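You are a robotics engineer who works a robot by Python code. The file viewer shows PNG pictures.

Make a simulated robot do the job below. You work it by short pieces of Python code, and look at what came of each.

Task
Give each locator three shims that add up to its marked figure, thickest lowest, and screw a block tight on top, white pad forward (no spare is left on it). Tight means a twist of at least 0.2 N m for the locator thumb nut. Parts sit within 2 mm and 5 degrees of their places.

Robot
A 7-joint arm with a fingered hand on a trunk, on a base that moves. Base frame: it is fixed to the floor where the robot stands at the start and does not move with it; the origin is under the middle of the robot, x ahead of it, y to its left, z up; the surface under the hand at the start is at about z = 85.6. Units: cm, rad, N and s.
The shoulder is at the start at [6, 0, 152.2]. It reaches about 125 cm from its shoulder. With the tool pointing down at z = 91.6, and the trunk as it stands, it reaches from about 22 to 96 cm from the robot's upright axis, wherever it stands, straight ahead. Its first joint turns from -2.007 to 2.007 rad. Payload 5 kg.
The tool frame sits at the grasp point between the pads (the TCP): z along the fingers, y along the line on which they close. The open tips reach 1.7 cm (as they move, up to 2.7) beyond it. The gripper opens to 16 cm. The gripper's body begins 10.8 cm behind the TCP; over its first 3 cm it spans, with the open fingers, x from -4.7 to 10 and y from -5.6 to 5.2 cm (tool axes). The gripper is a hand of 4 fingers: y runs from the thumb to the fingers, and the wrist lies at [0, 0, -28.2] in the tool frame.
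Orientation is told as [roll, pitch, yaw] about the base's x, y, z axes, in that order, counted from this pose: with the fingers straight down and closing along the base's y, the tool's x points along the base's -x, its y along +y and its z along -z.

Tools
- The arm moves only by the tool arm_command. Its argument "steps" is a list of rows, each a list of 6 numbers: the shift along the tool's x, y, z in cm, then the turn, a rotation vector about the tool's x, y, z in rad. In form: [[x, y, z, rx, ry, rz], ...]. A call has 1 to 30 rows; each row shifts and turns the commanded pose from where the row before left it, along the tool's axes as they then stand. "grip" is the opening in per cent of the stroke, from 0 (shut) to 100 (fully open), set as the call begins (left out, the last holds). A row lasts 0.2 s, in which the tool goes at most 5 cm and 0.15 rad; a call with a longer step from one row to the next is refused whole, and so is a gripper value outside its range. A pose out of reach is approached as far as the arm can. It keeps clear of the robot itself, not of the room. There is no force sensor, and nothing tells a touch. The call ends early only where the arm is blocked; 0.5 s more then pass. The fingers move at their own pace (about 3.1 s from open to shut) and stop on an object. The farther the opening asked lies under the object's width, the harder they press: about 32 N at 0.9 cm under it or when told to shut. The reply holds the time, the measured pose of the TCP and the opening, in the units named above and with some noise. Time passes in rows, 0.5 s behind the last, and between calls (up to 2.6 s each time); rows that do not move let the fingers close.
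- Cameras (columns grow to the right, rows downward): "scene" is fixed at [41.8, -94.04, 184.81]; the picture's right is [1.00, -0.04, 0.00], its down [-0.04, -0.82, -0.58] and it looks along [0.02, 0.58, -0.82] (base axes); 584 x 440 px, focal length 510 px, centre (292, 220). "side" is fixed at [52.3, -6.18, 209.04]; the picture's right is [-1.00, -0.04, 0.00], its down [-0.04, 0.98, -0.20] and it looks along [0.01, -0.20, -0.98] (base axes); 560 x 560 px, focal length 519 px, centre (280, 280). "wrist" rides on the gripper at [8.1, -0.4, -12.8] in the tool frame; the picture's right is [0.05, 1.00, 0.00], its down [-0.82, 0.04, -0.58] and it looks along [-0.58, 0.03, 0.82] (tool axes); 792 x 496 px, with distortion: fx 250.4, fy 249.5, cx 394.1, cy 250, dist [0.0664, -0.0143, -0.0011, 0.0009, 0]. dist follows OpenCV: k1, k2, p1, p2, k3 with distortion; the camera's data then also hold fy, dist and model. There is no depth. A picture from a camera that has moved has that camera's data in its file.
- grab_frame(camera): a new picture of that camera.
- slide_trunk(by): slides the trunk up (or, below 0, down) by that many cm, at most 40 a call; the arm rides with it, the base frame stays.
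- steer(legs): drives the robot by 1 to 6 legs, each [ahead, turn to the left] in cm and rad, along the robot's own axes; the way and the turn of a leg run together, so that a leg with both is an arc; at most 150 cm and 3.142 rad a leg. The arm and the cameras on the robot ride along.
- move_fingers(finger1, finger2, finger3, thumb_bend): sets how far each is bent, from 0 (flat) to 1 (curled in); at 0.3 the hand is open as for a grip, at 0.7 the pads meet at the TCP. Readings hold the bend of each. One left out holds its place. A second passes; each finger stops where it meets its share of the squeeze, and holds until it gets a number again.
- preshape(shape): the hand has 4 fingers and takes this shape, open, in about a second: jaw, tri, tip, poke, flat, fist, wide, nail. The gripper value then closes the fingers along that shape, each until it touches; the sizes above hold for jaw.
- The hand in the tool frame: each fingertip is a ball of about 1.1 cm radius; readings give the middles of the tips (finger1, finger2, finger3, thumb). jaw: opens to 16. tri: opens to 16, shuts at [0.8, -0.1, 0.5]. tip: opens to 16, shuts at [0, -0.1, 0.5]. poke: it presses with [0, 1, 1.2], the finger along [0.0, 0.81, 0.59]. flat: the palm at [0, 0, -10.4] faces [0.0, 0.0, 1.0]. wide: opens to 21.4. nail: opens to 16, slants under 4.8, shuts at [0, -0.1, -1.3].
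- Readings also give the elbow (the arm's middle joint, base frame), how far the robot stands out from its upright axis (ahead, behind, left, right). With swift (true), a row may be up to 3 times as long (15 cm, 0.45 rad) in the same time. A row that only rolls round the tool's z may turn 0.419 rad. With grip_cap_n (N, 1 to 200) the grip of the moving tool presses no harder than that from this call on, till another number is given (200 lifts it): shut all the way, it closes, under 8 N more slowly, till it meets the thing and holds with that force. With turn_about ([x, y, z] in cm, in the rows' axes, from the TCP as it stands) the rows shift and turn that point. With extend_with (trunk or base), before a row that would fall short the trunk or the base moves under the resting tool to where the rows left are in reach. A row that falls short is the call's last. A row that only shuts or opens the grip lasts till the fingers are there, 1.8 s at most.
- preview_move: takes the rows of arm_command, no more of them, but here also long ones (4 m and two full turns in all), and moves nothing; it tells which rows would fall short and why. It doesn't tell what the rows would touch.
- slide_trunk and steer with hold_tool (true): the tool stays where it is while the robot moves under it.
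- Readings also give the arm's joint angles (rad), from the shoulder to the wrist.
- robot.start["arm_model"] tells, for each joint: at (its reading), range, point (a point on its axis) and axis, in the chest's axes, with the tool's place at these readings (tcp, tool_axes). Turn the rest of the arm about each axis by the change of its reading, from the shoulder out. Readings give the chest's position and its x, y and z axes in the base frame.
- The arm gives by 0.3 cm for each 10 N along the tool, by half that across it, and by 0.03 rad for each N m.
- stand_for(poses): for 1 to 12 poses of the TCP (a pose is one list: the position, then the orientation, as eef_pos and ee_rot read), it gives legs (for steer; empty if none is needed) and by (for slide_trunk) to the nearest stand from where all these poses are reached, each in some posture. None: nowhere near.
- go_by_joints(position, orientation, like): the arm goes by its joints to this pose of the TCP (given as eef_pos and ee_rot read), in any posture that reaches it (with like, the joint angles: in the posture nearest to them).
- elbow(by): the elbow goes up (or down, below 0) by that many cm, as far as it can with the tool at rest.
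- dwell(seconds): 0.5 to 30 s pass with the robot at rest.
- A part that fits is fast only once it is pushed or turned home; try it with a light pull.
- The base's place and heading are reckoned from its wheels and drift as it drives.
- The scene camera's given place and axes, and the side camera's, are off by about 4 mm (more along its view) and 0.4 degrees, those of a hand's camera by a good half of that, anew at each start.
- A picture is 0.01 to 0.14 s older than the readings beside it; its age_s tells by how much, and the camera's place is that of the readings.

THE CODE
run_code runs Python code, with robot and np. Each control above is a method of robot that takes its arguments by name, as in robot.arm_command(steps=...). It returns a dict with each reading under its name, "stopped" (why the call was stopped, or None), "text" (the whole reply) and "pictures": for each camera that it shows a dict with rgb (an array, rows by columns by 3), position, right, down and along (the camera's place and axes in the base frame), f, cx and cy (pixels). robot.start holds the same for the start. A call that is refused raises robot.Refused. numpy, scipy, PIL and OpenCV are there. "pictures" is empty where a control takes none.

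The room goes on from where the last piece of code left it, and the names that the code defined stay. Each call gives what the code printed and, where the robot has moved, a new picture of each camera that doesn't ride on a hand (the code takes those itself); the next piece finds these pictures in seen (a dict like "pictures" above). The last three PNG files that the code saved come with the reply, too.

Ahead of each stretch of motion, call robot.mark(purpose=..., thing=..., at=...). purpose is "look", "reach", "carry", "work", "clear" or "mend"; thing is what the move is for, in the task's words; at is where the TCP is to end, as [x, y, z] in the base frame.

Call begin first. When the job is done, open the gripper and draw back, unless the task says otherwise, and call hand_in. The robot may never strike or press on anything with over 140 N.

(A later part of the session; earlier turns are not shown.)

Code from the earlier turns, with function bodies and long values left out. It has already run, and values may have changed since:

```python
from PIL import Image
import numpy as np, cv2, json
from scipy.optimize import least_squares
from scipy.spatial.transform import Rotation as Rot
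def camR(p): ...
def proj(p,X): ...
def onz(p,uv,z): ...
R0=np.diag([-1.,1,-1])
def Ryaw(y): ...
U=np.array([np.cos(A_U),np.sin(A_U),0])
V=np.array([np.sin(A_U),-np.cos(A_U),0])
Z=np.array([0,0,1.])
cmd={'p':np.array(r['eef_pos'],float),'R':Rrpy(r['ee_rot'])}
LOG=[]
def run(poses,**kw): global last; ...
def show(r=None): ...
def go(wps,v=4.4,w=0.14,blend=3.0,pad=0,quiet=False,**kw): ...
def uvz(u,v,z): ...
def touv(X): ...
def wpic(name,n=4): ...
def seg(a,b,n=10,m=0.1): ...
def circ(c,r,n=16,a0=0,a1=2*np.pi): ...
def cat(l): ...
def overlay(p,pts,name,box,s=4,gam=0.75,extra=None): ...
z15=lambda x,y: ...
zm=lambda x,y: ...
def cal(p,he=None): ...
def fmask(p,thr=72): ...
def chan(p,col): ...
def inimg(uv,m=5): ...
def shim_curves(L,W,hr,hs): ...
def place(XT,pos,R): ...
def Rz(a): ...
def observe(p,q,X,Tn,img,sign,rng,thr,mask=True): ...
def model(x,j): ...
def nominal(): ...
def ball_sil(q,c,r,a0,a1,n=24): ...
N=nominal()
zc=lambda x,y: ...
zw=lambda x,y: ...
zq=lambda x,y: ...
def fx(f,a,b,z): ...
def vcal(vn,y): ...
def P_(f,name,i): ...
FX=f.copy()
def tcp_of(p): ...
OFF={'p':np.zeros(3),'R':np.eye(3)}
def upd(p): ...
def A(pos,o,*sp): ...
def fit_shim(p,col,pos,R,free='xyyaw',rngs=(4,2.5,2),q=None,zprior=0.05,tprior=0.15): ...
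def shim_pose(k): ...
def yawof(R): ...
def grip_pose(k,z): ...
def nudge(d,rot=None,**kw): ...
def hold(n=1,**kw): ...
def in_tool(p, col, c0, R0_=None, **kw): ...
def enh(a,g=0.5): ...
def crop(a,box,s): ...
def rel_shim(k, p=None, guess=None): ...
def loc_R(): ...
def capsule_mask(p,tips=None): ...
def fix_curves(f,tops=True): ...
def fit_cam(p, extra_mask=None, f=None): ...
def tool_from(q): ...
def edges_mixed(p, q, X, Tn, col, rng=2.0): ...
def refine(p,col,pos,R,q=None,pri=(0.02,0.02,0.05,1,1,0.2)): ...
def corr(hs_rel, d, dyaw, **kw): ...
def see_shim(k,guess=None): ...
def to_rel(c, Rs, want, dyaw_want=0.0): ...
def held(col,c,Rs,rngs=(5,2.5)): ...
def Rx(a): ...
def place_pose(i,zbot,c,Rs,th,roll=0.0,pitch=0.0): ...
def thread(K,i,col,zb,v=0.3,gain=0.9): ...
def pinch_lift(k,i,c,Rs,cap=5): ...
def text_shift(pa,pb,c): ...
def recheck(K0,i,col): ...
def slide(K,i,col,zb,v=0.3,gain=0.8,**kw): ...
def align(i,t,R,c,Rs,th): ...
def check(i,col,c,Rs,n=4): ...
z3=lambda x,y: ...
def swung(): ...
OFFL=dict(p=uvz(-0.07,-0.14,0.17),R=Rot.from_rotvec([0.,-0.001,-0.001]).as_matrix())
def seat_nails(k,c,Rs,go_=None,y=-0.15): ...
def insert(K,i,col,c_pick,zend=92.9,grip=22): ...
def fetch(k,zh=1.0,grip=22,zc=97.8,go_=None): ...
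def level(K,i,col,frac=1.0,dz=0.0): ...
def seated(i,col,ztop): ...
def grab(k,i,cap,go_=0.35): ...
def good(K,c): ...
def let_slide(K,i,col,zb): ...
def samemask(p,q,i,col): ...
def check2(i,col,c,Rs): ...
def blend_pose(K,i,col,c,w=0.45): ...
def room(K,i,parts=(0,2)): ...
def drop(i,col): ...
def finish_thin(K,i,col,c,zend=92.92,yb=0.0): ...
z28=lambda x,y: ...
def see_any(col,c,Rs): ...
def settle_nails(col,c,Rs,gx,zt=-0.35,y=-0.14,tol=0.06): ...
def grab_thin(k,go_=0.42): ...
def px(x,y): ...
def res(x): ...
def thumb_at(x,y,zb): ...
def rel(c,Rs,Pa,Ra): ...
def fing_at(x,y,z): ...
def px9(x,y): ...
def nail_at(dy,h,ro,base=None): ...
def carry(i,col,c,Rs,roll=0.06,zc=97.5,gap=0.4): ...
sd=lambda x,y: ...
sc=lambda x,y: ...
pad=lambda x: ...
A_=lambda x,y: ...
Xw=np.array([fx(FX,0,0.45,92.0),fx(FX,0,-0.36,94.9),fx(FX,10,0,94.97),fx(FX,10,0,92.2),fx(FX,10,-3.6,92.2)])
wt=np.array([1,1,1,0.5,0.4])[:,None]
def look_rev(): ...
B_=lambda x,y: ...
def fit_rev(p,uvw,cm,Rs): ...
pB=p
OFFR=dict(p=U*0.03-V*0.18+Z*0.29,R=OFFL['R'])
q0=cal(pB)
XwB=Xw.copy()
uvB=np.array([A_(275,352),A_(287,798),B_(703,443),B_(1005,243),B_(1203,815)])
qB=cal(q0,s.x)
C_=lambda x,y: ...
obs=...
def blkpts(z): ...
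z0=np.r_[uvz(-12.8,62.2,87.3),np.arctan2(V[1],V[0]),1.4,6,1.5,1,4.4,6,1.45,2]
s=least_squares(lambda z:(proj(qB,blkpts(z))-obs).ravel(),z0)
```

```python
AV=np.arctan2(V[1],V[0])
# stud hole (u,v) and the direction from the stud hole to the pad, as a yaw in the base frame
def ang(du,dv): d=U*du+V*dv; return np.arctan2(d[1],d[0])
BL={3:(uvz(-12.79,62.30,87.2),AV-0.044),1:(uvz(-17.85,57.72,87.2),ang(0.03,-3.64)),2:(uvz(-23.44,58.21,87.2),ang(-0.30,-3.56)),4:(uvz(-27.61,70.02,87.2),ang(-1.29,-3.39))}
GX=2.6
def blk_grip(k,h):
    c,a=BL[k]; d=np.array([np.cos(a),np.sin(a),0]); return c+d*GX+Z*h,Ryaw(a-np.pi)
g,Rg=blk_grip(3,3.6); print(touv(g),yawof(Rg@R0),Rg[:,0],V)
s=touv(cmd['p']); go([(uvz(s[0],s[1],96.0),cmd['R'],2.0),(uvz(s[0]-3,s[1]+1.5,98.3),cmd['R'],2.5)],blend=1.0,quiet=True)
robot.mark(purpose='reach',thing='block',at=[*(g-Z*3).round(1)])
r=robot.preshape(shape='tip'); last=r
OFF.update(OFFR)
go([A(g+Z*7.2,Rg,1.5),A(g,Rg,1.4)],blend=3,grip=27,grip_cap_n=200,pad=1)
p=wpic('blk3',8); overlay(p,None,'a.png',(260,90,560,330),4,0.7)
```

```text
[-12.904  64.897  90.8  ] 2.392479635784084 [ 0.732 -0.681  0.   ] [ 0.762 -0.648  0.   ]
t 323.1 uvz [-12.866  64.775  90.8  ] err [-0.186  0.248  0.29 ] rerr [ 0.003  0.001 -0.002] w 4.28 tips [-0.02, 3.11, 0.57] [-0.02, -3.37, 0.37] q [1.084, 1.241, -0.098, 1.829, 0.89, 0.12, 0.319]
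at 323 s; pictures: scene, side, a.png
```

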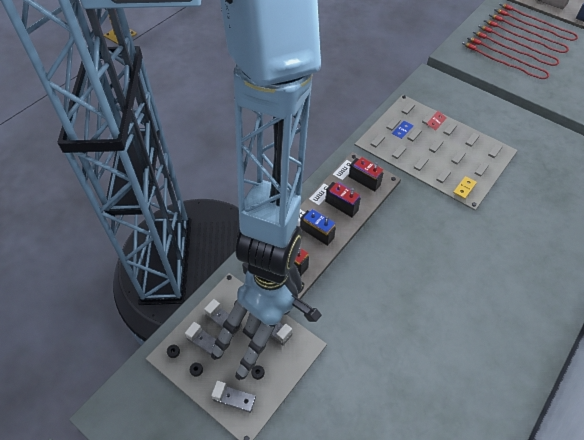

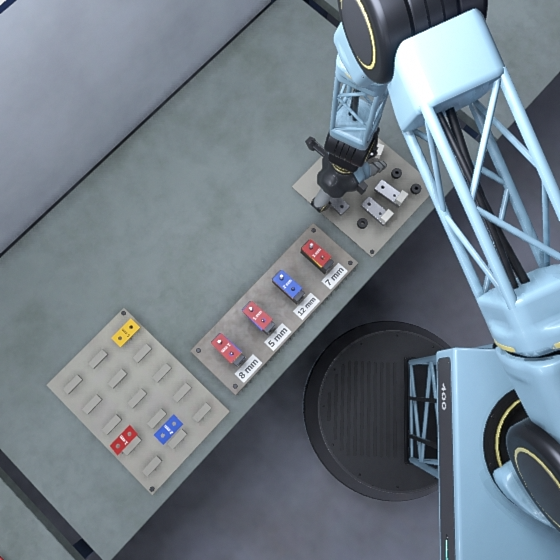

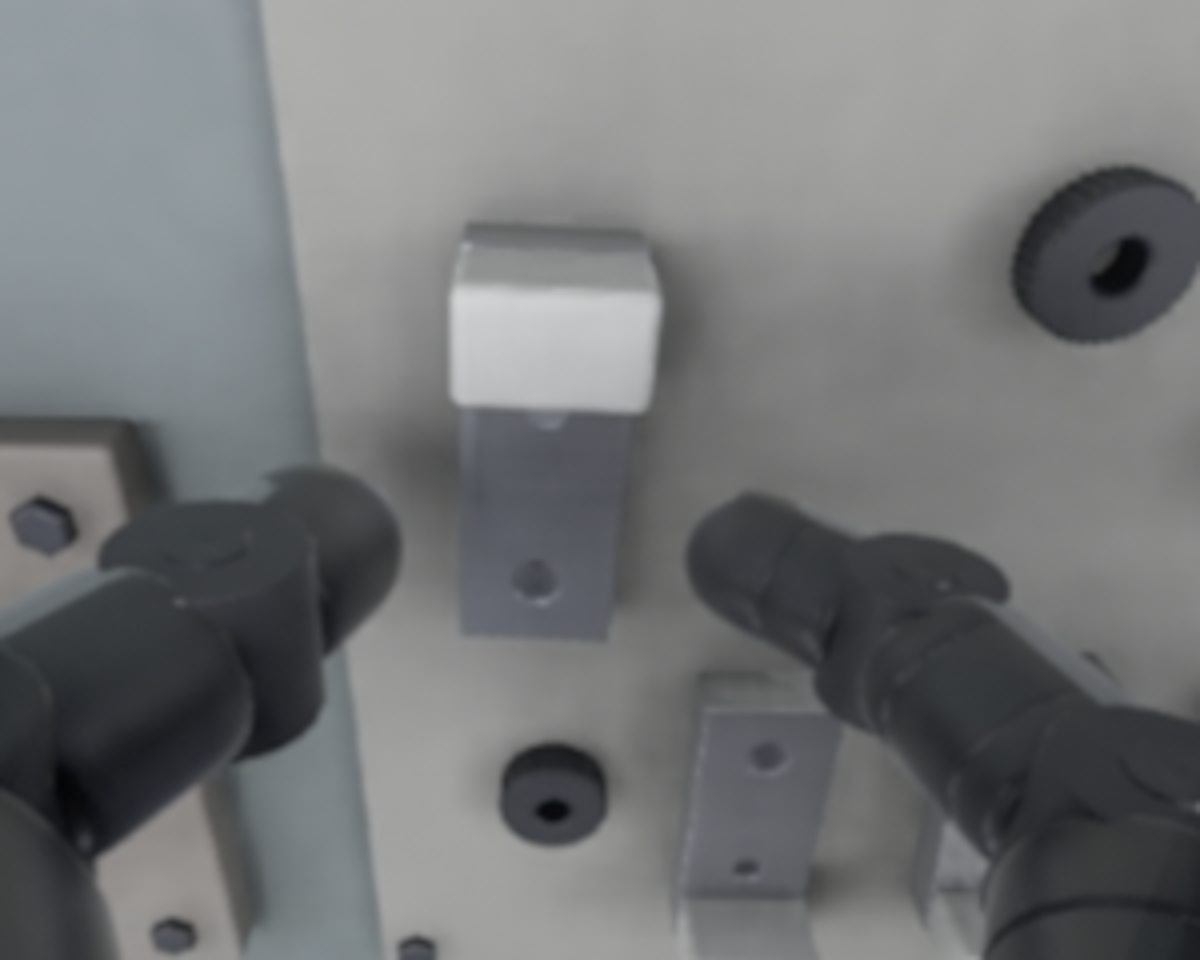

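```python
BD=np.array([1.4,1.5,-4.45,-6.15,1.42,2.05,-6.2,1.3,0.45])   # rear, half width, pad back, pad front, pad half width, pad height, front, thickness, hole
def blk_curves(D):
    xr,w,p0,p1,pw,ph,xf,T,hr=D
    l=[seg((xr,-w,0),(xr,w,0),10),seg((xr,w,0),(-2.9,w,0),12,0.05),seg((-2.9,-w,0),(xr,-w,0),12,0.05)]
    c=[(p0,-pw,ph),(p0,pw,ph),(p1,pw,ph),(p1,-pw,ph)]
    l+=[seg(c[i],c[(i+1)%4],10 if i%2==0 else 6,0.15) for i in range(4)]
    l+=[seg((xf,w,-T),(xf,-w,-T),8,0.15),circ((0,0,0),hr,12)]
    return cat(l)
def fit_blk(p,c,Rs,q=None,rngs=(5,3,2),pri=(0.02,0.02,0.1,10,10,0.2),dims=False,drop=None,thr=3.5):
    q=q or cal(N); img=(p['rgb']@np.array([.299,.587,.114]))[...,None]; z=np.zeros(6+(9 if dims else 0))
    def g(z): return place(blk_curves(BD+(z[6:] if dims else 0)),c+z[:3],Rot.from_rotvec(z[3:6]).as_matrix()@Rs)
    for rng in rngs:
        e,n,ok=observe(p,q,*g(z),img,0,rng,thr); w=np.ones(len(ok)); w[-12:]=0.4; w[-20:-12]=0.5
        if rng>3.5: ok[-20:]=False
        if drop is not None: ok[drop]=False
        s=least_squares(lambda z:np.r_[(((proj(q,g(z)[0])-e)*n).sum(1)*w)[ok],z[:6]*pri,z[6:]*np.array([10,20,5,5,5,5,10,3,5])[:len(z)-6]],z,loss='soft_l1',f_scale=0.25); z=s.x
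    inf=dict(n=int(ok.sum()),res=float(np.abs(s.fun[:ok.sum()]).mean()),uv=proj(q,g(z)[0]),e=e[ok],D=BD+(z[6:] if dims else 0))
    c,Rs=c+z[:3],Rot.from_rotvec(z[3:6]).as_matrix()@Rs
    print('block',c.round(3),Rot.from_matrix(Rs@R0).as_rotvec().round(3),inf['n'],round(inf['res'],2)); return c,Rs,inf
capsule_mask(p)
c,Rs,inf=fit_blk(p,np.array([-2.6,-0.1,3.6]),R0)
c,Rs,inf=fit_blk(p,c,Rs,rngs=(3,2),dims=True,pri=(0.02,0.02,3,100,100,0.2)); print(inf['D'].round(2))
overlay(p,inf['uv'],'a.png',(350,135,450,260),8,0.7,extra=inf['e'])
```

```text
block [-2.144 -0.025  3.288] [-0.008  0.048 -0.005] 66 0.21
block [-2.263 -0.04   3.476] [-0.007  0.047 -0.002] 74 0.13
[ 1.41  1.48 -4.48 -6.21  1.45  2.03 -6.15  1.17  0.42]
at 323 s; pictures: a.png
```

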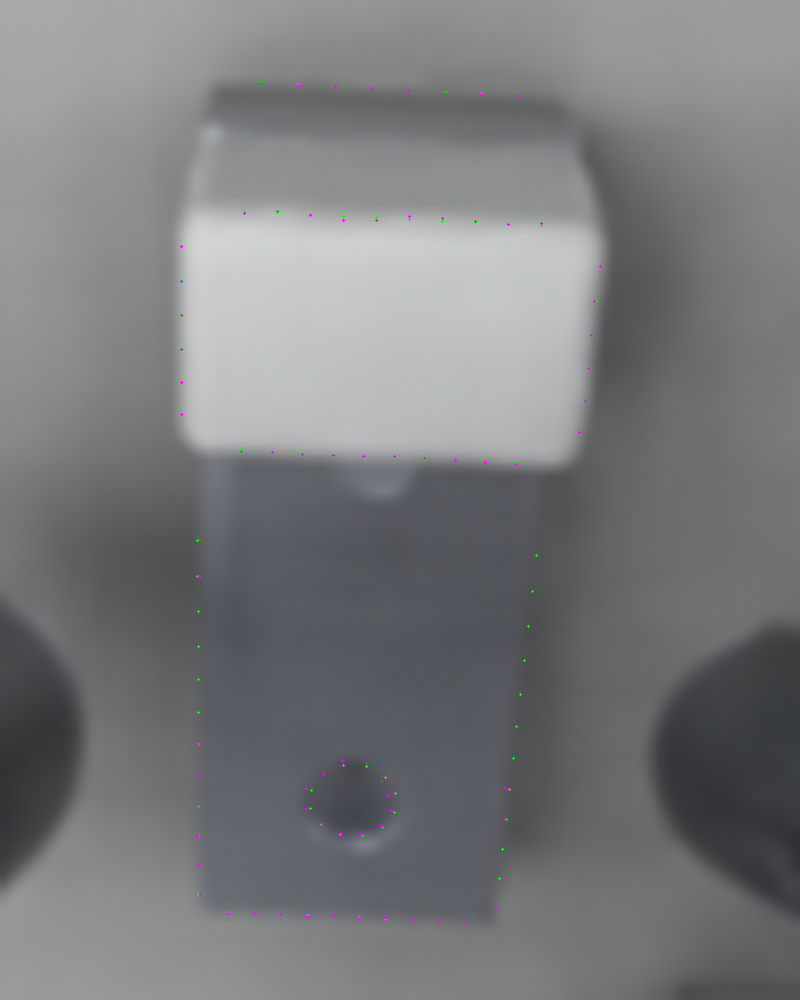

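```python
def curves2(D,view):
    xr,w,p0,p1,pw,ph,xf,T,hr,hp=D
    l=[seg((xr,-w,0),(xr,w,0),10)]
    c=[(p0,-pw,ph),(p0,pw,ph),(p1,pw,ph),(p1,-pw,ph)]
    l+=[seg(c[i],c[(i+1)%4],10 if i%2==0 else 6,0.15) for i in range(4)]
    if view==0: l+=[seg((xr,w,0),(-2.9,w,0),12,0.05),seg((-2.9,-w,0),(xr,-w,0),12,0.05),seg((xf,w,-T),(xf,-w,-T),8,0.15),circ((0,0,0),hr,12)]
    else: l+=[seg((xr,SG*w,0),(-4.2,SG*w,0),14,0.05),seg((xr,-SG*w,-T),(xf,-SG*w,-T),16,0.05),seg((xr,-SG*w,0),(-4,-SG*w,0),10,0.05),circ((0,0,0),hr,14),circ((-3.6,0,0),hp,14),seg((xf,-SG*w,0),(xf,-SG*w,-T),4,0.2),seg((xr,-SG*w,0),(xr,-SG*w,-T),3,0.25)]
    return cat(l)
c0,a0=BL[3]; SG=np.sign((Rz(a0-np.pi)[:,1])@(c0-qB['position'])); print(SG)
q1=cal(p); pB['fm']=np.zeros((496,792),bool); ims=[(x['rgb']@np.array([.299,.587,.114]))[...,None] for x in(p,pB)]
D0=np.r_[BD,0.36]; z=np.zeros(4+10+12)
def gg(z,v): return place(curves2(D0+z[4:14],v),c0+z[:3],Rz(a0-np.pi+z[3]))
cam=lambda z,v:cal((q1,qB)[v],z[14+6*v:20+6*v])
z[14:17]=camR(q1)@((c0-(tcp_of(p)[0]+tcp_of(p)[1]@np.array([-2.3,-0.04,3.5]))))
for rng in(4,2.5,2):
    ob=[observe((p,pB)[v],cam(z,v),*gg(z,v),ims[v],0,rng,3) for v in(0,1)]
    s=least_squares(lambda z:np.r_[np.concatenate([((proj(cam(z,v),gg(z,v)[0])-ob[v][0])*ob[v][1]).sum(1)[ob[v][2]] for v in(0,1)]),z[4:14]*0.3,z[14:17]*1.0,z[17:20]*60,z[20:23]*4,z[23:26]*100],z,loss='soft_l1',f_scale=0.3); z=s.x
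print(touv(c0+z[:3]),z[3],(D0+z[4:14]).round(3),z[14:].round(3),np.abs(s.fun).mean())
a=overlay(p,proj(cam(z,0),gg(z,0)[0]),None,(360,135,440,260),7,0.7,extra=ob[0][0][ob[0][2]]); b=overlay(pB,proj(cam(z,1),gg(z,1)[0]),None,(540,10,705,170),5.47,0.7,extra=ob[1][0][ob[1][2]])
Image.fromarray(np.hstack([a[:875],b[:875]])).save('a.png')
tt,RR=tool_from(cam(z,0)); print('in tool',RR.T@(c0+z[:3]-tt),touv(tt-cmd['p']))
```

```text
1.0
[-12.735  62.263  86.955] 0.0008614652125103141 [ 1.387  1.502 -4.43  -6.174  1.49   2.132 -6.197  1.355  0.438  0.356] [ 0.069 -0.025  0.063  0.003 -0.001 -0.002 -0.004  0.001 -0.004  0.002  0.004  0.004] 0.17912366767275884
in tool [-2.447 -0.044  3.769] [ 0.048 -0.347  0.198]
at 323 s; pictures: a.png
```

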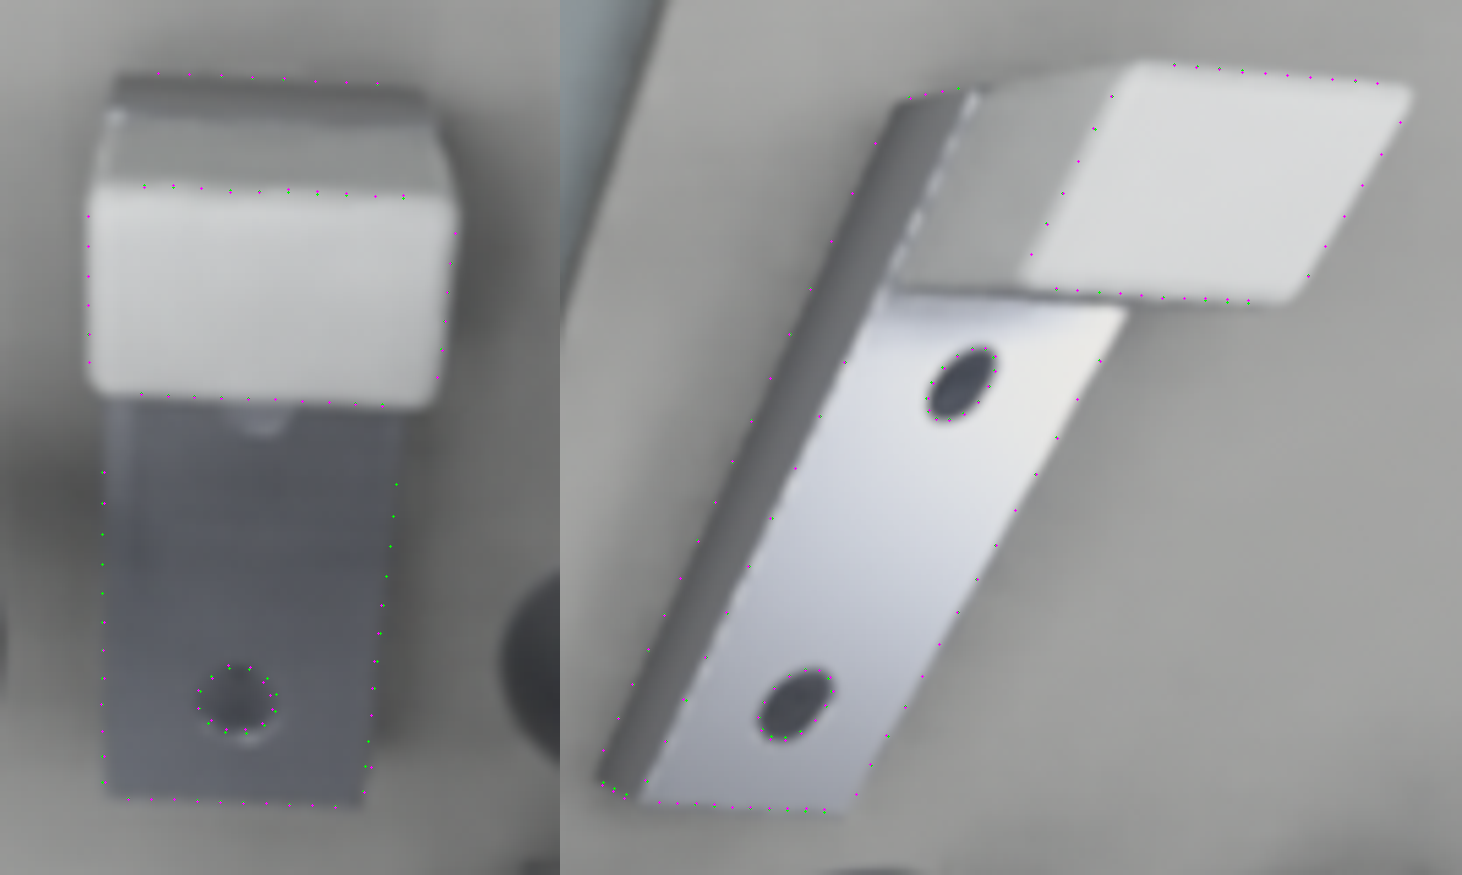

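```python
BD=np.array([1.39,1.5,-4.43,-6.17,1.49,2.13,-6.2,1.355,0.44]); BT=1.355
def fit_blk(p,c,Rs,q=None,rngs=(5,3,2),pri=(0.02,0.02,0.1,10,10,0.2),drop=None,thr=3.5,quiet=False):
    q=q or cal(N); img=(p['rgb']@np.array([.299,.587,.114]))[...,None]; z=np.zeros(6); XT=blk_curves(BD)
    def g(z): return place(XT,c+z[:3],Rot.from_rotvec(z[3:6]).as_matrix()@Rs)
    for rng in rngs:
        e,n,ok=observe(p,q,*g(z),img,0,rng,thr); w=np.ones(len(ok)); w[-12:]=0.4; w[-20:-12]=0.5
        if rng>3.5: ok[-20:]=False
        if drop is not None: ok[drop]=False
        def f(z):
            r=(((proj(q,g(z)[0])-e)*n).sum(1)*w)[ok]; return np.r_[np.sign(r)*0.25*np.sqrt(2*(np.sqrt(1+(r/0.25)**2)-1)),z*pri]
        s=least_squares(f,z); z=s.x
    inf=dict(n=int(ok.sum()),res=float(np.abs(s.fun[:-6]).mean()),uv=proj(q,g(z)[0]),e=e[ok])
    c,Rs=c+z[:3],Rot.from_rotvec(z[3:6]).as_matrix()@Rs
    if not quiet: print('block',c.round(3),Rot.from_matrix(Rs@R0).as_rotvec().round(3),inf['n'],round(inf['res'],2))
    return c,Rs,inf
FLAT=(0.02,0.02,0.1,100,100,0.2)
c,Rs,inf=fit_blk(p,np.array([-2.45,-0.04,3.77]),R0,pri=FLAT)
pp,RR=to_rel(c,Rs,[-2.62,0,0.55]); go([(pp+Z*0.9,RR,1.2),(pp,RR,0.45)],blend=0.3,pad=1)
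p=wpic('cur',6); capsule_mask(p); c,Rs,inf=fit_blk(p,np.array([-2.62,0,0.55]),R0,pri=FLAT); print(tcp_of(p)[0]-cmd['p'])
overlay(p,inf['uv'],'a.png',(300,130,500,310),5,0.7,extra=inf['e'])
```

```text
block [-2.454 -0.034  3.769] [ 0.     0.004 -0.003] 74 0.13
t 324.4 uvz [-12.833  65.076  87.48 ] err [-0.083  0.16   0.189] rerr [ 0.001  0.002 -0.005] w 4.29 tips [-0.02, 3.11, 0.57] [-0.02, -3.37, 0.37] q [1.094, 1.306, -0.086, 1.773, 0.89, 0.105, 0.319]
block [-2.72  -0.028  0.471] [-0.     0.004 -0.005] 75 0.17
[-0.096  0.12   0.18 ]
at 324 s; pictures: scene, side, a.png
```

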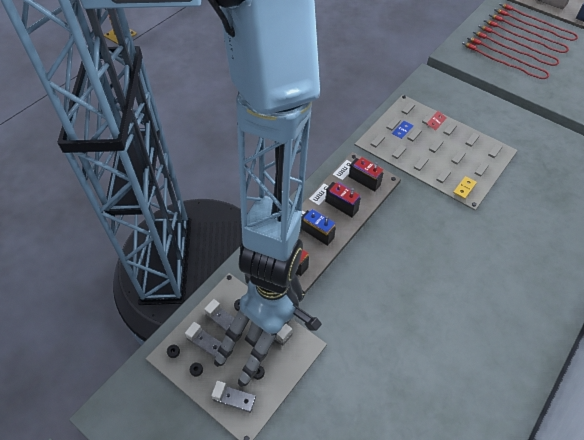

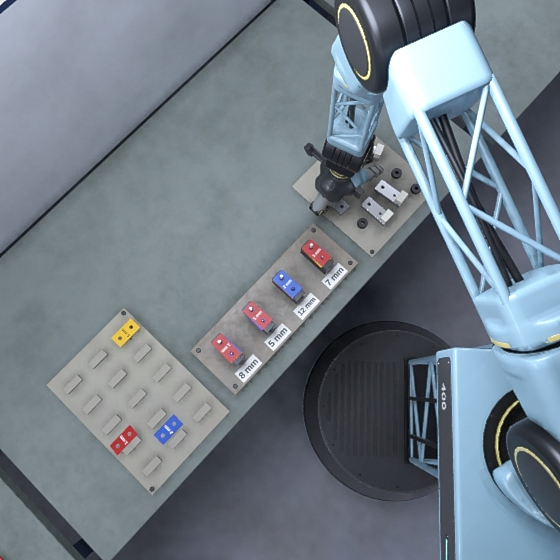

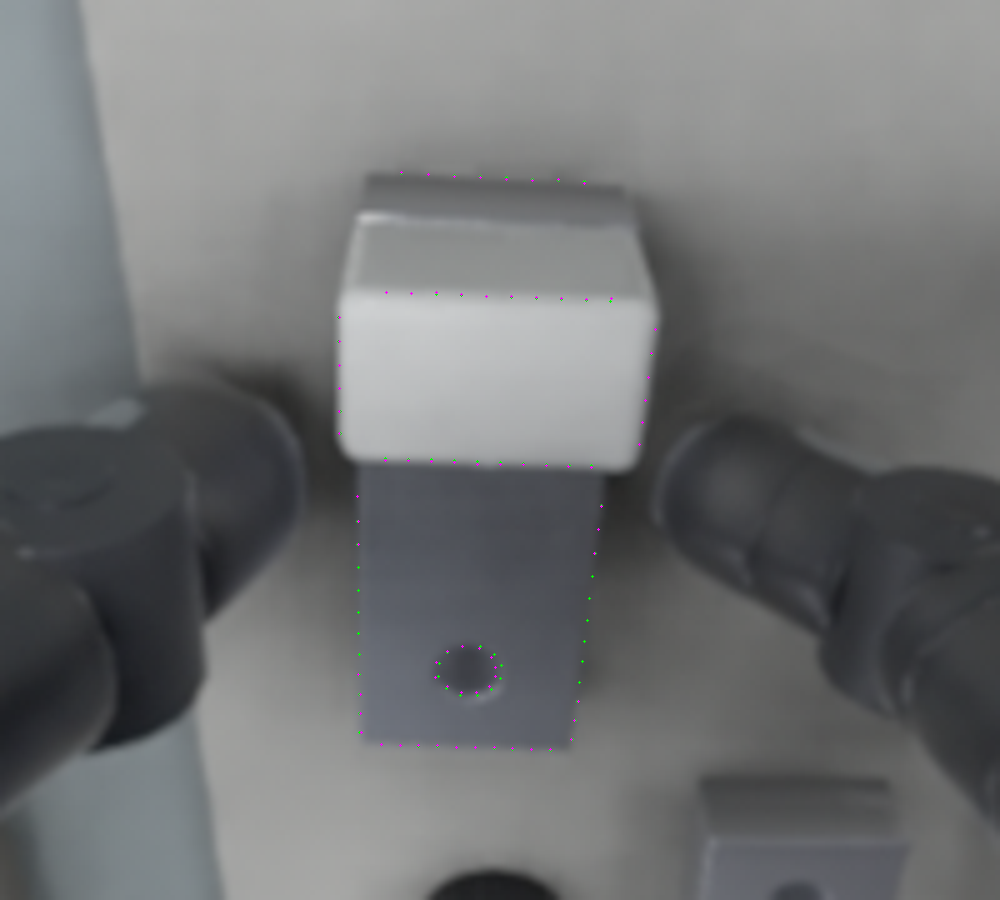

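```python
hold(1,grip=0,grip_cap_n=20); print(last['fingertips'])
p=wpic('cur',4); capsule_mask(p); c,Rs,inf=fit_blk(p,c,Rs,pri=(0.02,0.02,0.1,5,5,0.2))
robot.mark(purpose='carry',thing='block',at=[*fx(FX,0,-2.7,94.0).round(1)])
nudge(Z*2.0,v=0.7); print(last['fingertips'])
p=wpic('cur',6); capsule_mask(p); c,Rs,inf=fit_blk(p,c,Rs,pri=(0.02,0.02,0.1,2,2,0.2))
overlay(p,inf['uv'],'a.png',(300,130,500,310),5,0.7,extra=inf['e'])
```

```text
t 325.1 uvz [-12.803  65.05   87.48 ] err [-0.083  0.2    0.189] rerr [ 0.002 -0.    -0.005] w 2.96 tips [-0.03, 2.49, 0.63] [-0.02, -2.85, 0.38] q [1.096, 1.306, -0.084, 1.775, 0.89, 0.105, 0.318]
[[3.0, 12.09, -1.1], [-0.03, 2.49, 0.63], [-3.03, 12.41, -1.51], [-0.02, -2.85, 0.38]]
block [-2.676 -0.006  0.45 ] [-0.002  0.006 -0.004] 65 0.16
t 326.4 uvz [-12.782  65.137  89.5  ] err [-0.003  0.16   0.209] rerr [ 0.003  0.001 -0.005] w 2.63 tips [0.01, 2.21, 0.55] [0.11, -2.44, 0.31] q [1.084, 1.267, -0.094, 1.805, 0.888, 0.117, 0.325]
[[3.02, 10.82, -0.05], [0.01, 2.21, 0.55], [-3.04, 10.03, 0.21], [0.11, -2.44, 0.31]]
block [-2.734 -0.016  0.38 ] [ 0.009 -0.043 -0.006] 67 0.12
at 326 s; pictures: scene, side, a.png
```

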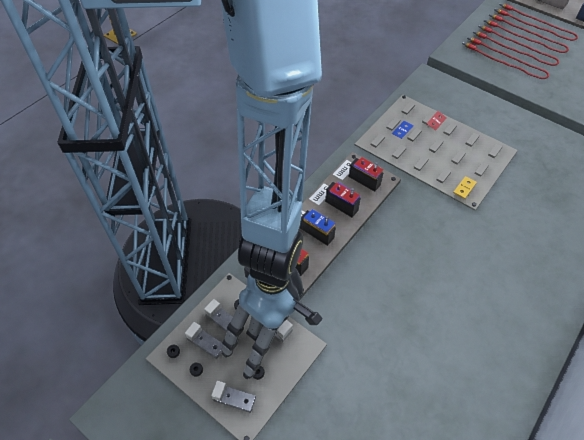

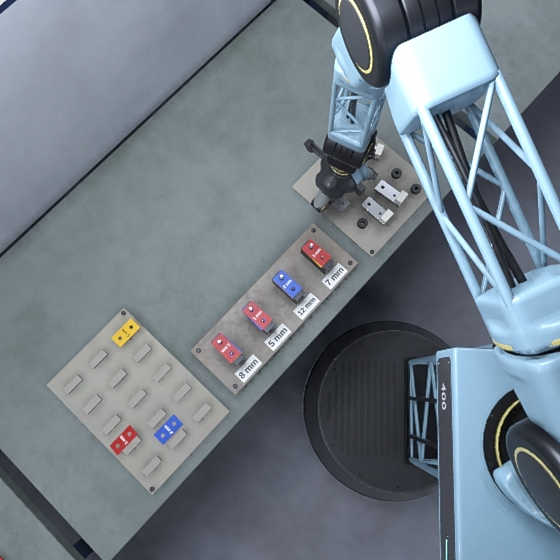

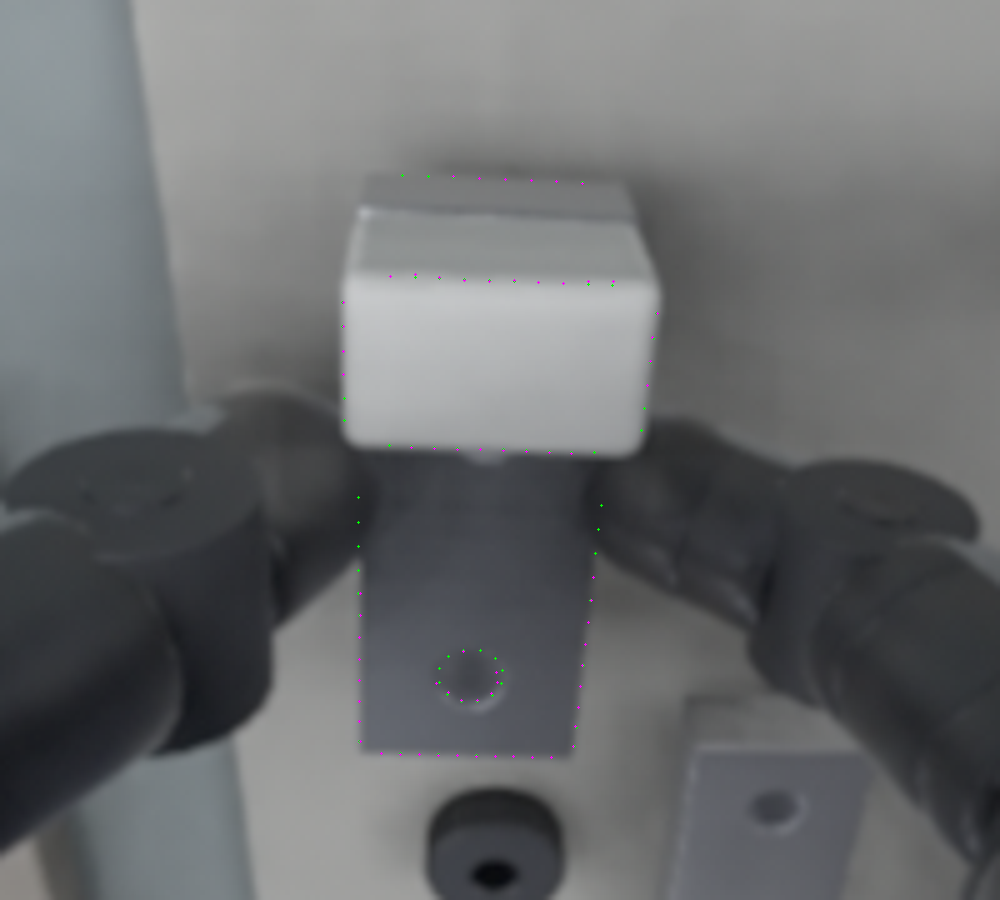

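```python
print(last['bend'])
r=robot.move_fingers(finger1=0,finger3=0); last=r; LOG.append({k:v for k,v in r.items() if k!='pictures'}); show(r); print(r['fingertips'],r['bend'])
p=wpic('cur',6); capsule_mask(p); c,Rs,inf=fit_blk(p,c,Rs,pri=(0.02,0.02,0.1,2,2,0.2))
overlay(p,inf['uv'],'a.png',(300,130,500,310),5,0.7,extra=inf['e'])
```

```text
[0.15, 0.64, 0.22, 0.63]
t 327.3 uvz [-12.788  65.129  89.49 ] err [-0.013  0.16   0.199] rerr [ 0.003  0.001 -0.005] w 13.79 tips [0.01, 2.21, 0.55] [0.11, -2.44, 0.31] q [1.084, 1.267, -0.096, 1.805, 0.888, 0.117, 0.326]
[[2.99, 12.39, -1.45], [0.01, 2.21, 0.55], [-3.01, 12.35, -1.33], [0.11, -2.44, 0.31]] [0.02, 0.64, 0.03, 0.63]
block [-2.736 -0.013  0.382] [ 0.008 -0.043 -0.006] 68 0.13
at 327 s; pictures: scene, side, a.png
```

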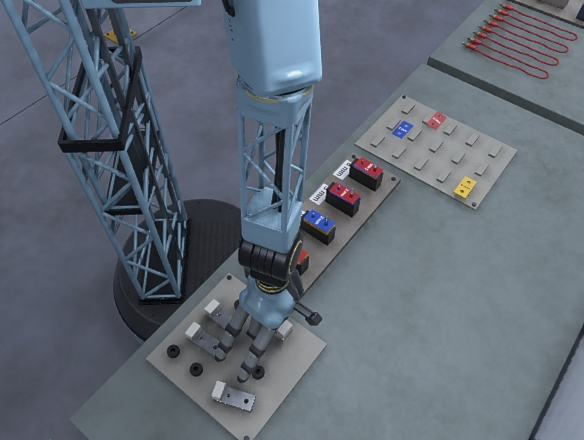

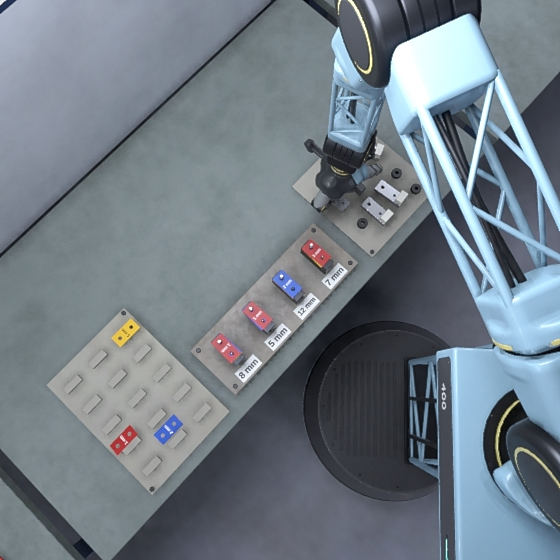

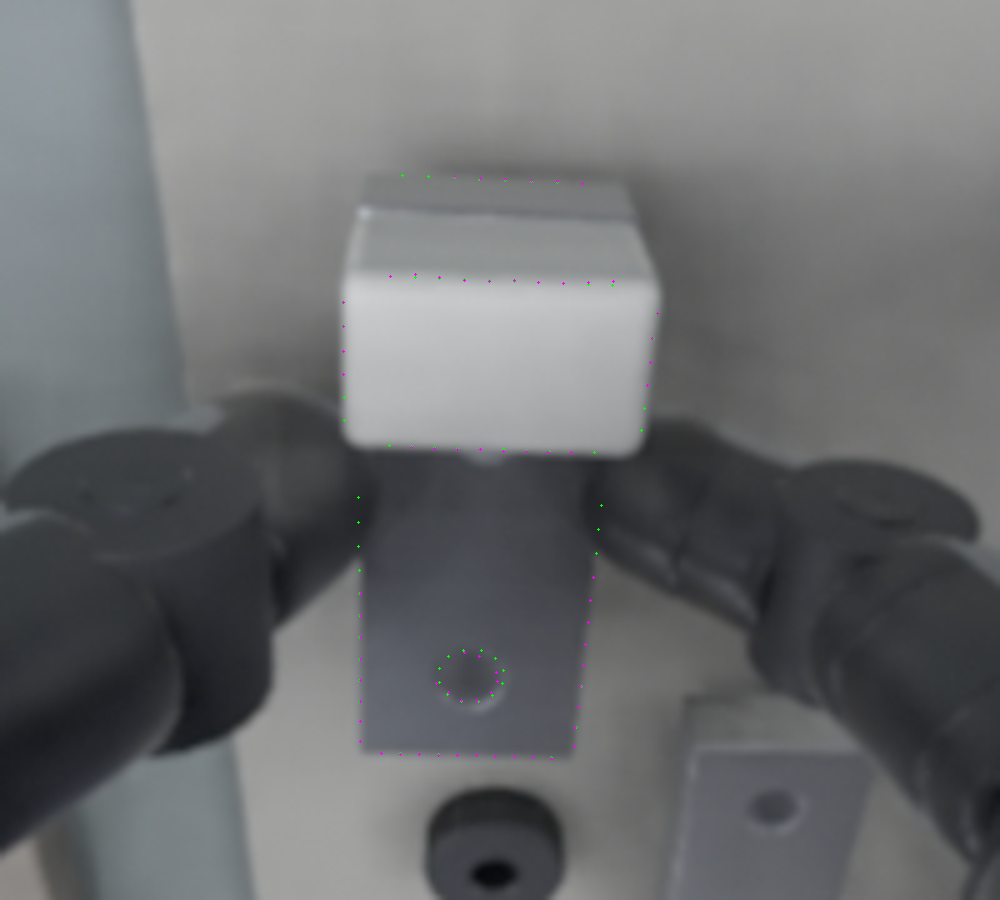

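```python
def blk_pose(i,zbot,c,Rs):
    Rt=loc_R()@Rs.T; return fx(FX,10*i,0,zbot)-Rt@(c+Rs@np.array([0,0,-BT])),Rt
def blk_check(i,c,Rs,n=6,pri=(0.02,0.02,0.5,3,3,0.2),rngs=(3,2),name='a.png'):
    p=wpic('cur',n); capsule_mask(p); q,i2=fit_cam(p); t,R=tool_from(q)
    hz=(t+R@c)[2]
    if hz<95.0:
        m=np.zeros((496,792),np.uint8); s0=fx(FX,10*i,0,94.97); a,b=proj(q,np.array([np.r_[s0[:2],hz],s0])); cv2.line(m,tuple(a.astype(int)),tuple(b.astype(int)),1,19); p['fm']=p['fm']|(m>0)
    c,Rs,inf=fit_blk(p,c,Rs,rngs=rngs,pri=pri)
    hs=t+R@(c+Rs@np.array([0,0,-BT])); hp=t+R@(c+Rs@np.array([-3.6,0,-BT])); ds=fx(FX,10*i,0,hs[2])-hs; dp=fx(FX,10*i,-3.6,hp[2])-hp
    rv=Rot.from_matrix(loc_R()@(R@Rs).T).as_rotvec()
    print('cam',i2['n'],round(i2['res'],2),'off',touv(t-cmd['p']),'| stud hole z %.2f'%hs[2],touv(ds)[:2],'pin hole z %.2f'%hp[2],touv(dp)[:2],'turn needed (u,v,z)',touv(rv))
    overlay(p,inf['uv'],name,(300,130,500,310),5,0.7,extra=inf['e'])
    return dict(p=p,q=q,t=t,R=R,c=c,Rs=Rs,hs=hs,ds=ds,rv=rv,inf=inf)
OFF.update(OFFL); pp,Rt=blk_pose(0,94.97+0.45,c,Rs); s=touv(cmd['p']); y0=yawof(cmd['R']@R0)-2*np.pi; print(y0,touv(pp))
cH,RH=c.copy(),Rs.copy()
go([A(uvz(s[0]+1,s[1],94),y0+0.9),A(uvz(-6,62,98.2),y0+2.0),A(pp+Z*1.2-U*0.5,Rt),A(pp,Rt,0.8)],v=3.0,w=0.145,blend=3,pad=1)
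K=blk_check(0,c,Rs)
```

```text
-3.886766668790492 [ 1.525 57.365 97.275]
t 332.9 uvz [ 1.538 57.322 97.44 ] err [-0.028  0.094  0.345] rerr [ 0.004  0.002 -0.003] w 14.02 tips [0.01, 2.21, 0.55] [0.11, -2.44, 0.31] q [0.902, 1.084, -0.051, 2.168, -0.606, -0.075, -1.175]
block [-2.771 -0.013  0.409] [ 0.008 -0.054 -0.003] 71 0.28
cam 118 0.1 off [ 0.046 -0.17   0.342] | stud hole z 95.54 [-0.003  0.089] pin hole z 95.52 [-0.017  0.088] turn needed (u,v,z) [0.007 0.001 0.004]
at 333 s; pictures: scene, side, a.png
```

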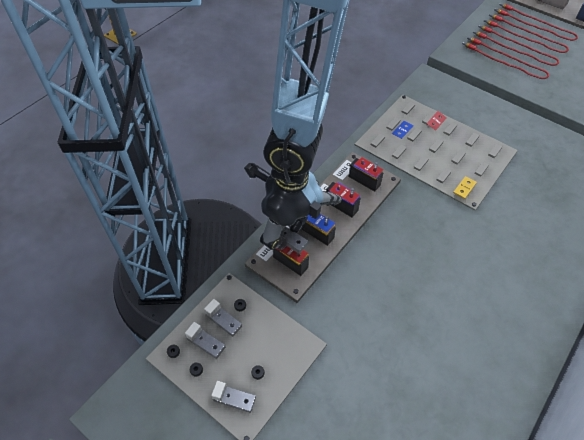

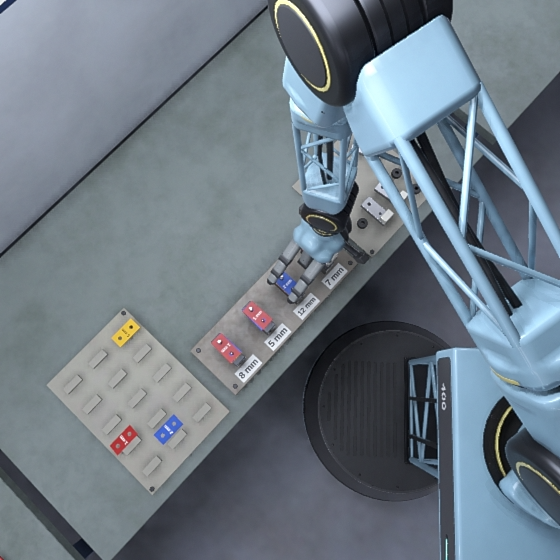

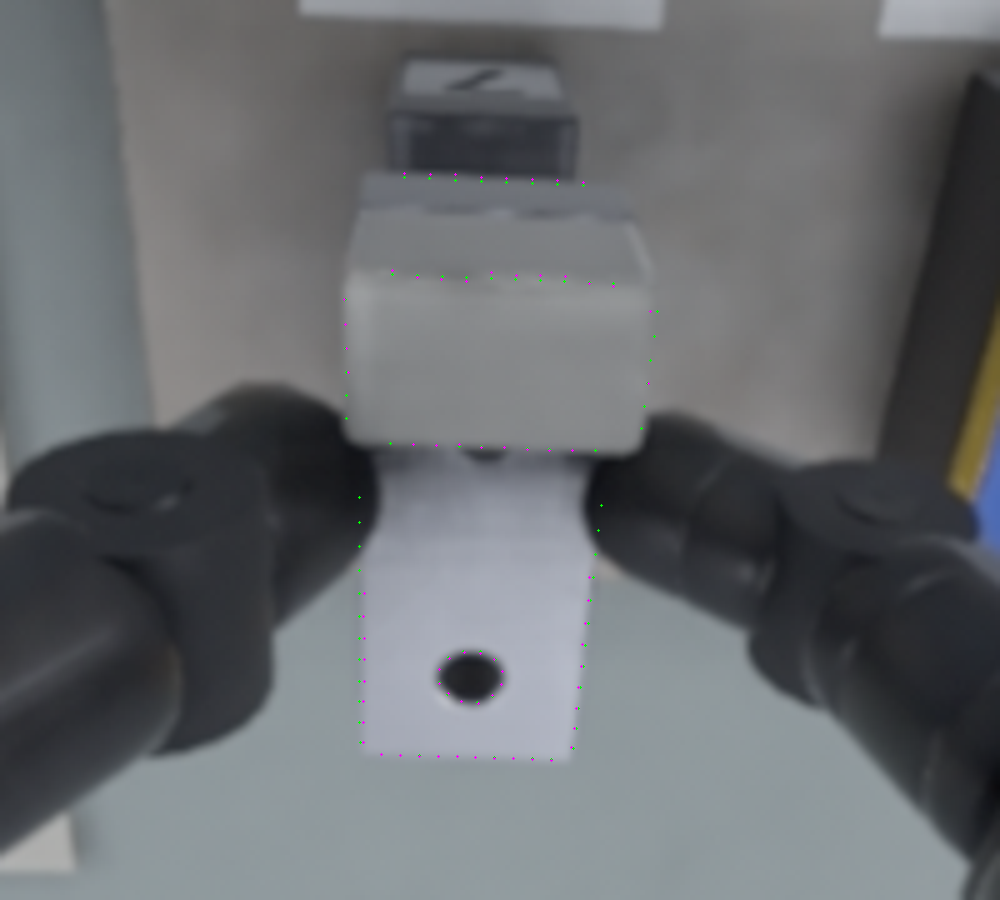

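```python
def blk_slide(K,i,zb,v=0.35,gain=0.9,rgain=0.8,extra=np.zeros(3),pri=(0.02,0.02,1.0,3,3,0.2)):
    d=K['ds']*gain+extra; d[2]=0; Q=Rot.from_rotvec(K['rv']*rgain).as_matrix(); h=K['hs']-K['t']; p1=cmd['p']+d+h-Q@h; R1=Q@cmd['R']
    dz=zb-K['hs'][2]; n=max(1,int(np.ceil(abs(dz)/v)))
    ps=([(p1,R1)] if np.linalg.norm(d)>0.06 else [])+[(p1+Z*dz*(j+1)/n,R1) for j in range(n)]
    run(ps+[ps[-1]]); show(); return blk_check(i,K['c'],K['Rs'],pri=pri)
K=blk_slide(K,0,94.1,v=0.3,gain=1.0,extra=V*0.01)
```

```text
t 334.5 uvz [ 1.418 57.319 95.88 ] err [-0.184  0.084  0.214] rerr [ 0.    -0.002 -0.006] w 14.01 tips [0.01, 2.21, 0.55] [0.11, -2.44, 0.31] q [0.897, 1.119, -0.056, 2.143, -0.606, -0.087, -1.171]
block [-2.752 -0.005  0.394] [ 0.027 -0.055 -0.012] 73 0.29
cam 111 0.1 off [-0.013 -0.119  0.214] | stud hole z 94.00 [ 0.084 -0.055] pin hole z 93.98 [ 0.103 -0.055] turn needed (u,v,z) [ 0.008  0.019 -0.005]
at 335 s; pictures: scene, side, a.png
```

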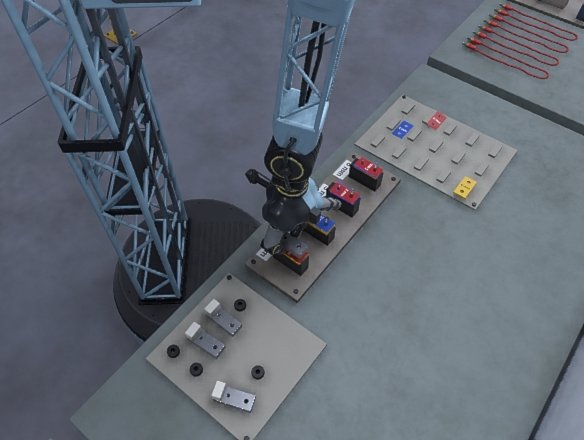

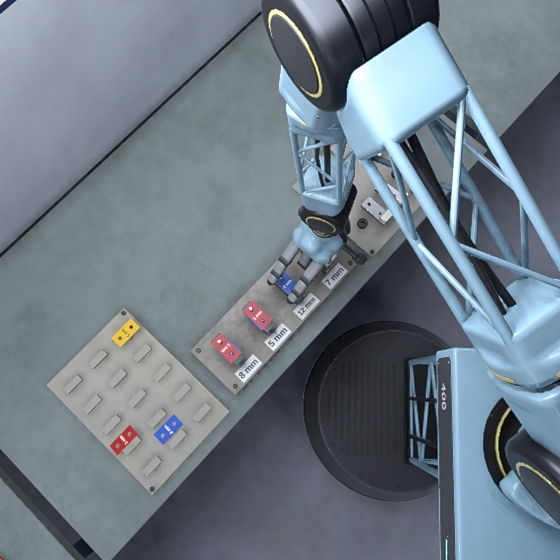

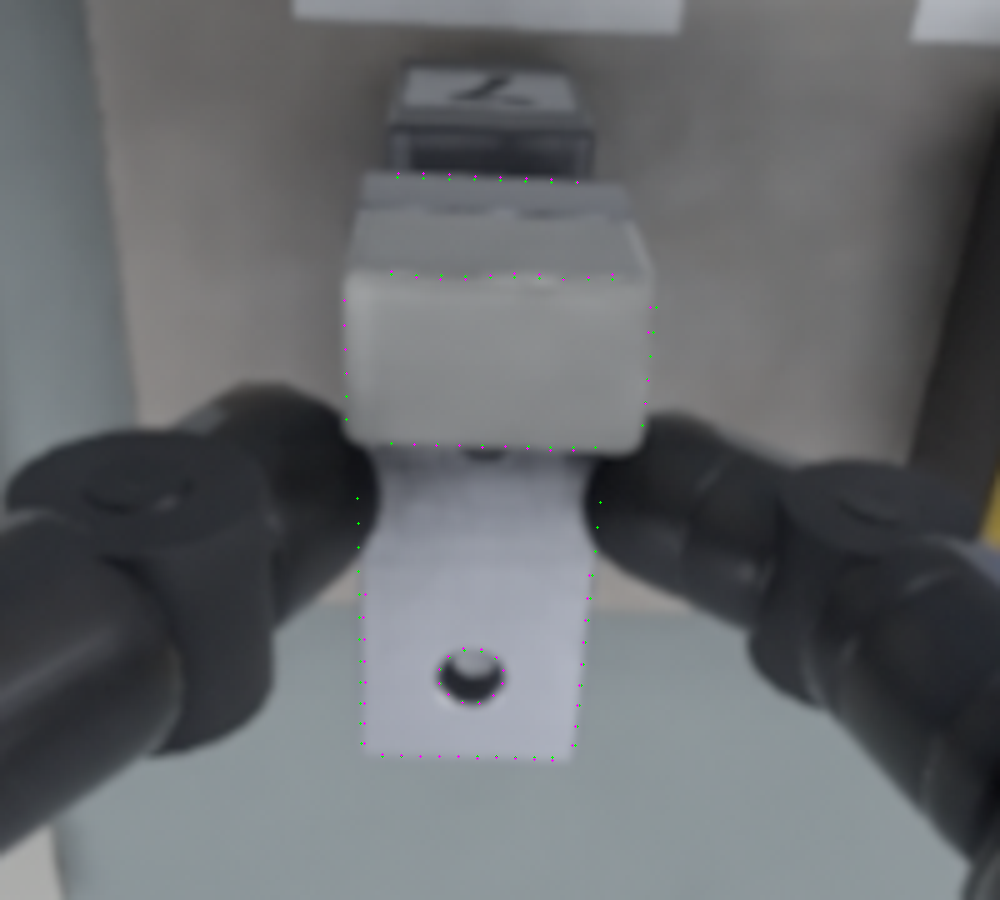

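```python
def blk_off(K,i,c,Rs):
    t,R=K['t'],K['R']; hs=t+R@(c+Rs@np.array([0,0,-BT])); hp=t+R@(c+Rs@np.array([-3.6,0,-BT])); ds=fx(FX,10*i,0,hs[2])-hs; dp=fx(FX,10*i,-3.6,hp[2])-hp
    rv=Rot.from_matrix(loc_R()@(R@Rs).T).as_rotvec(); print('  fixed pose: stud hole z %.2f'%hs[2],touv(ds)[:2],'pin hole z %.2f'%hp[2],touv(dp)[:2],'turn',touv(rv))
    K=dict(K); K.update(c=c,Rs=Rs,hs=hs,ds=ds,rv=rv); return K
cF=np.array([-2.76,-0.013,0.40]); RF=Rot.from_rotvec([0.008,-0.051,-0.005]).as_matrix()@R0
K=blk_off(K,0,cF,RF); K0=K
K=blk_slide(K,0,92.75,v=0.3,gain=0.8); K=blk_off(K,0,cF,RF)
```

```text
fixed pose: stud hole z 94.00 [ 0.067 -0.057] pin hole z 93.98 [ 0.06  -0.057] turn [ 0.004 -0.001  0.002]
t 336.0 uvz [ 1.589 57.397 94.67 ] err [-0.016  0.1    0.241] rerr [-0.003  0.002 -0.009] w 14.01 tips [0.01, 2.21, 0.55] [0.11, -2.44, 0.31] q [0.883, 1.147, -0.063, 2.124, -0.6, -0.091, -1.166]
block [-2.748 -0.01   0.396] [ 0.026 -0.056 -0.011] 57 0.32
cam 106 0.1 off [ 0.009 -0.126  0.197] | stud hole z 92.73 [0.026 0.007] pin hole z 92.72 [0.043 0.007] turn needed (u,v,z) [ 0.003  0.023 -0.005]
  fixed pose: stud hole z 92.72 [0.005 0.002] pin hole z 92.73 [-0.002  0.002] turn [-0.002  0.005  0.002]
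at 336 s; pictures: scene, side, a.png
```

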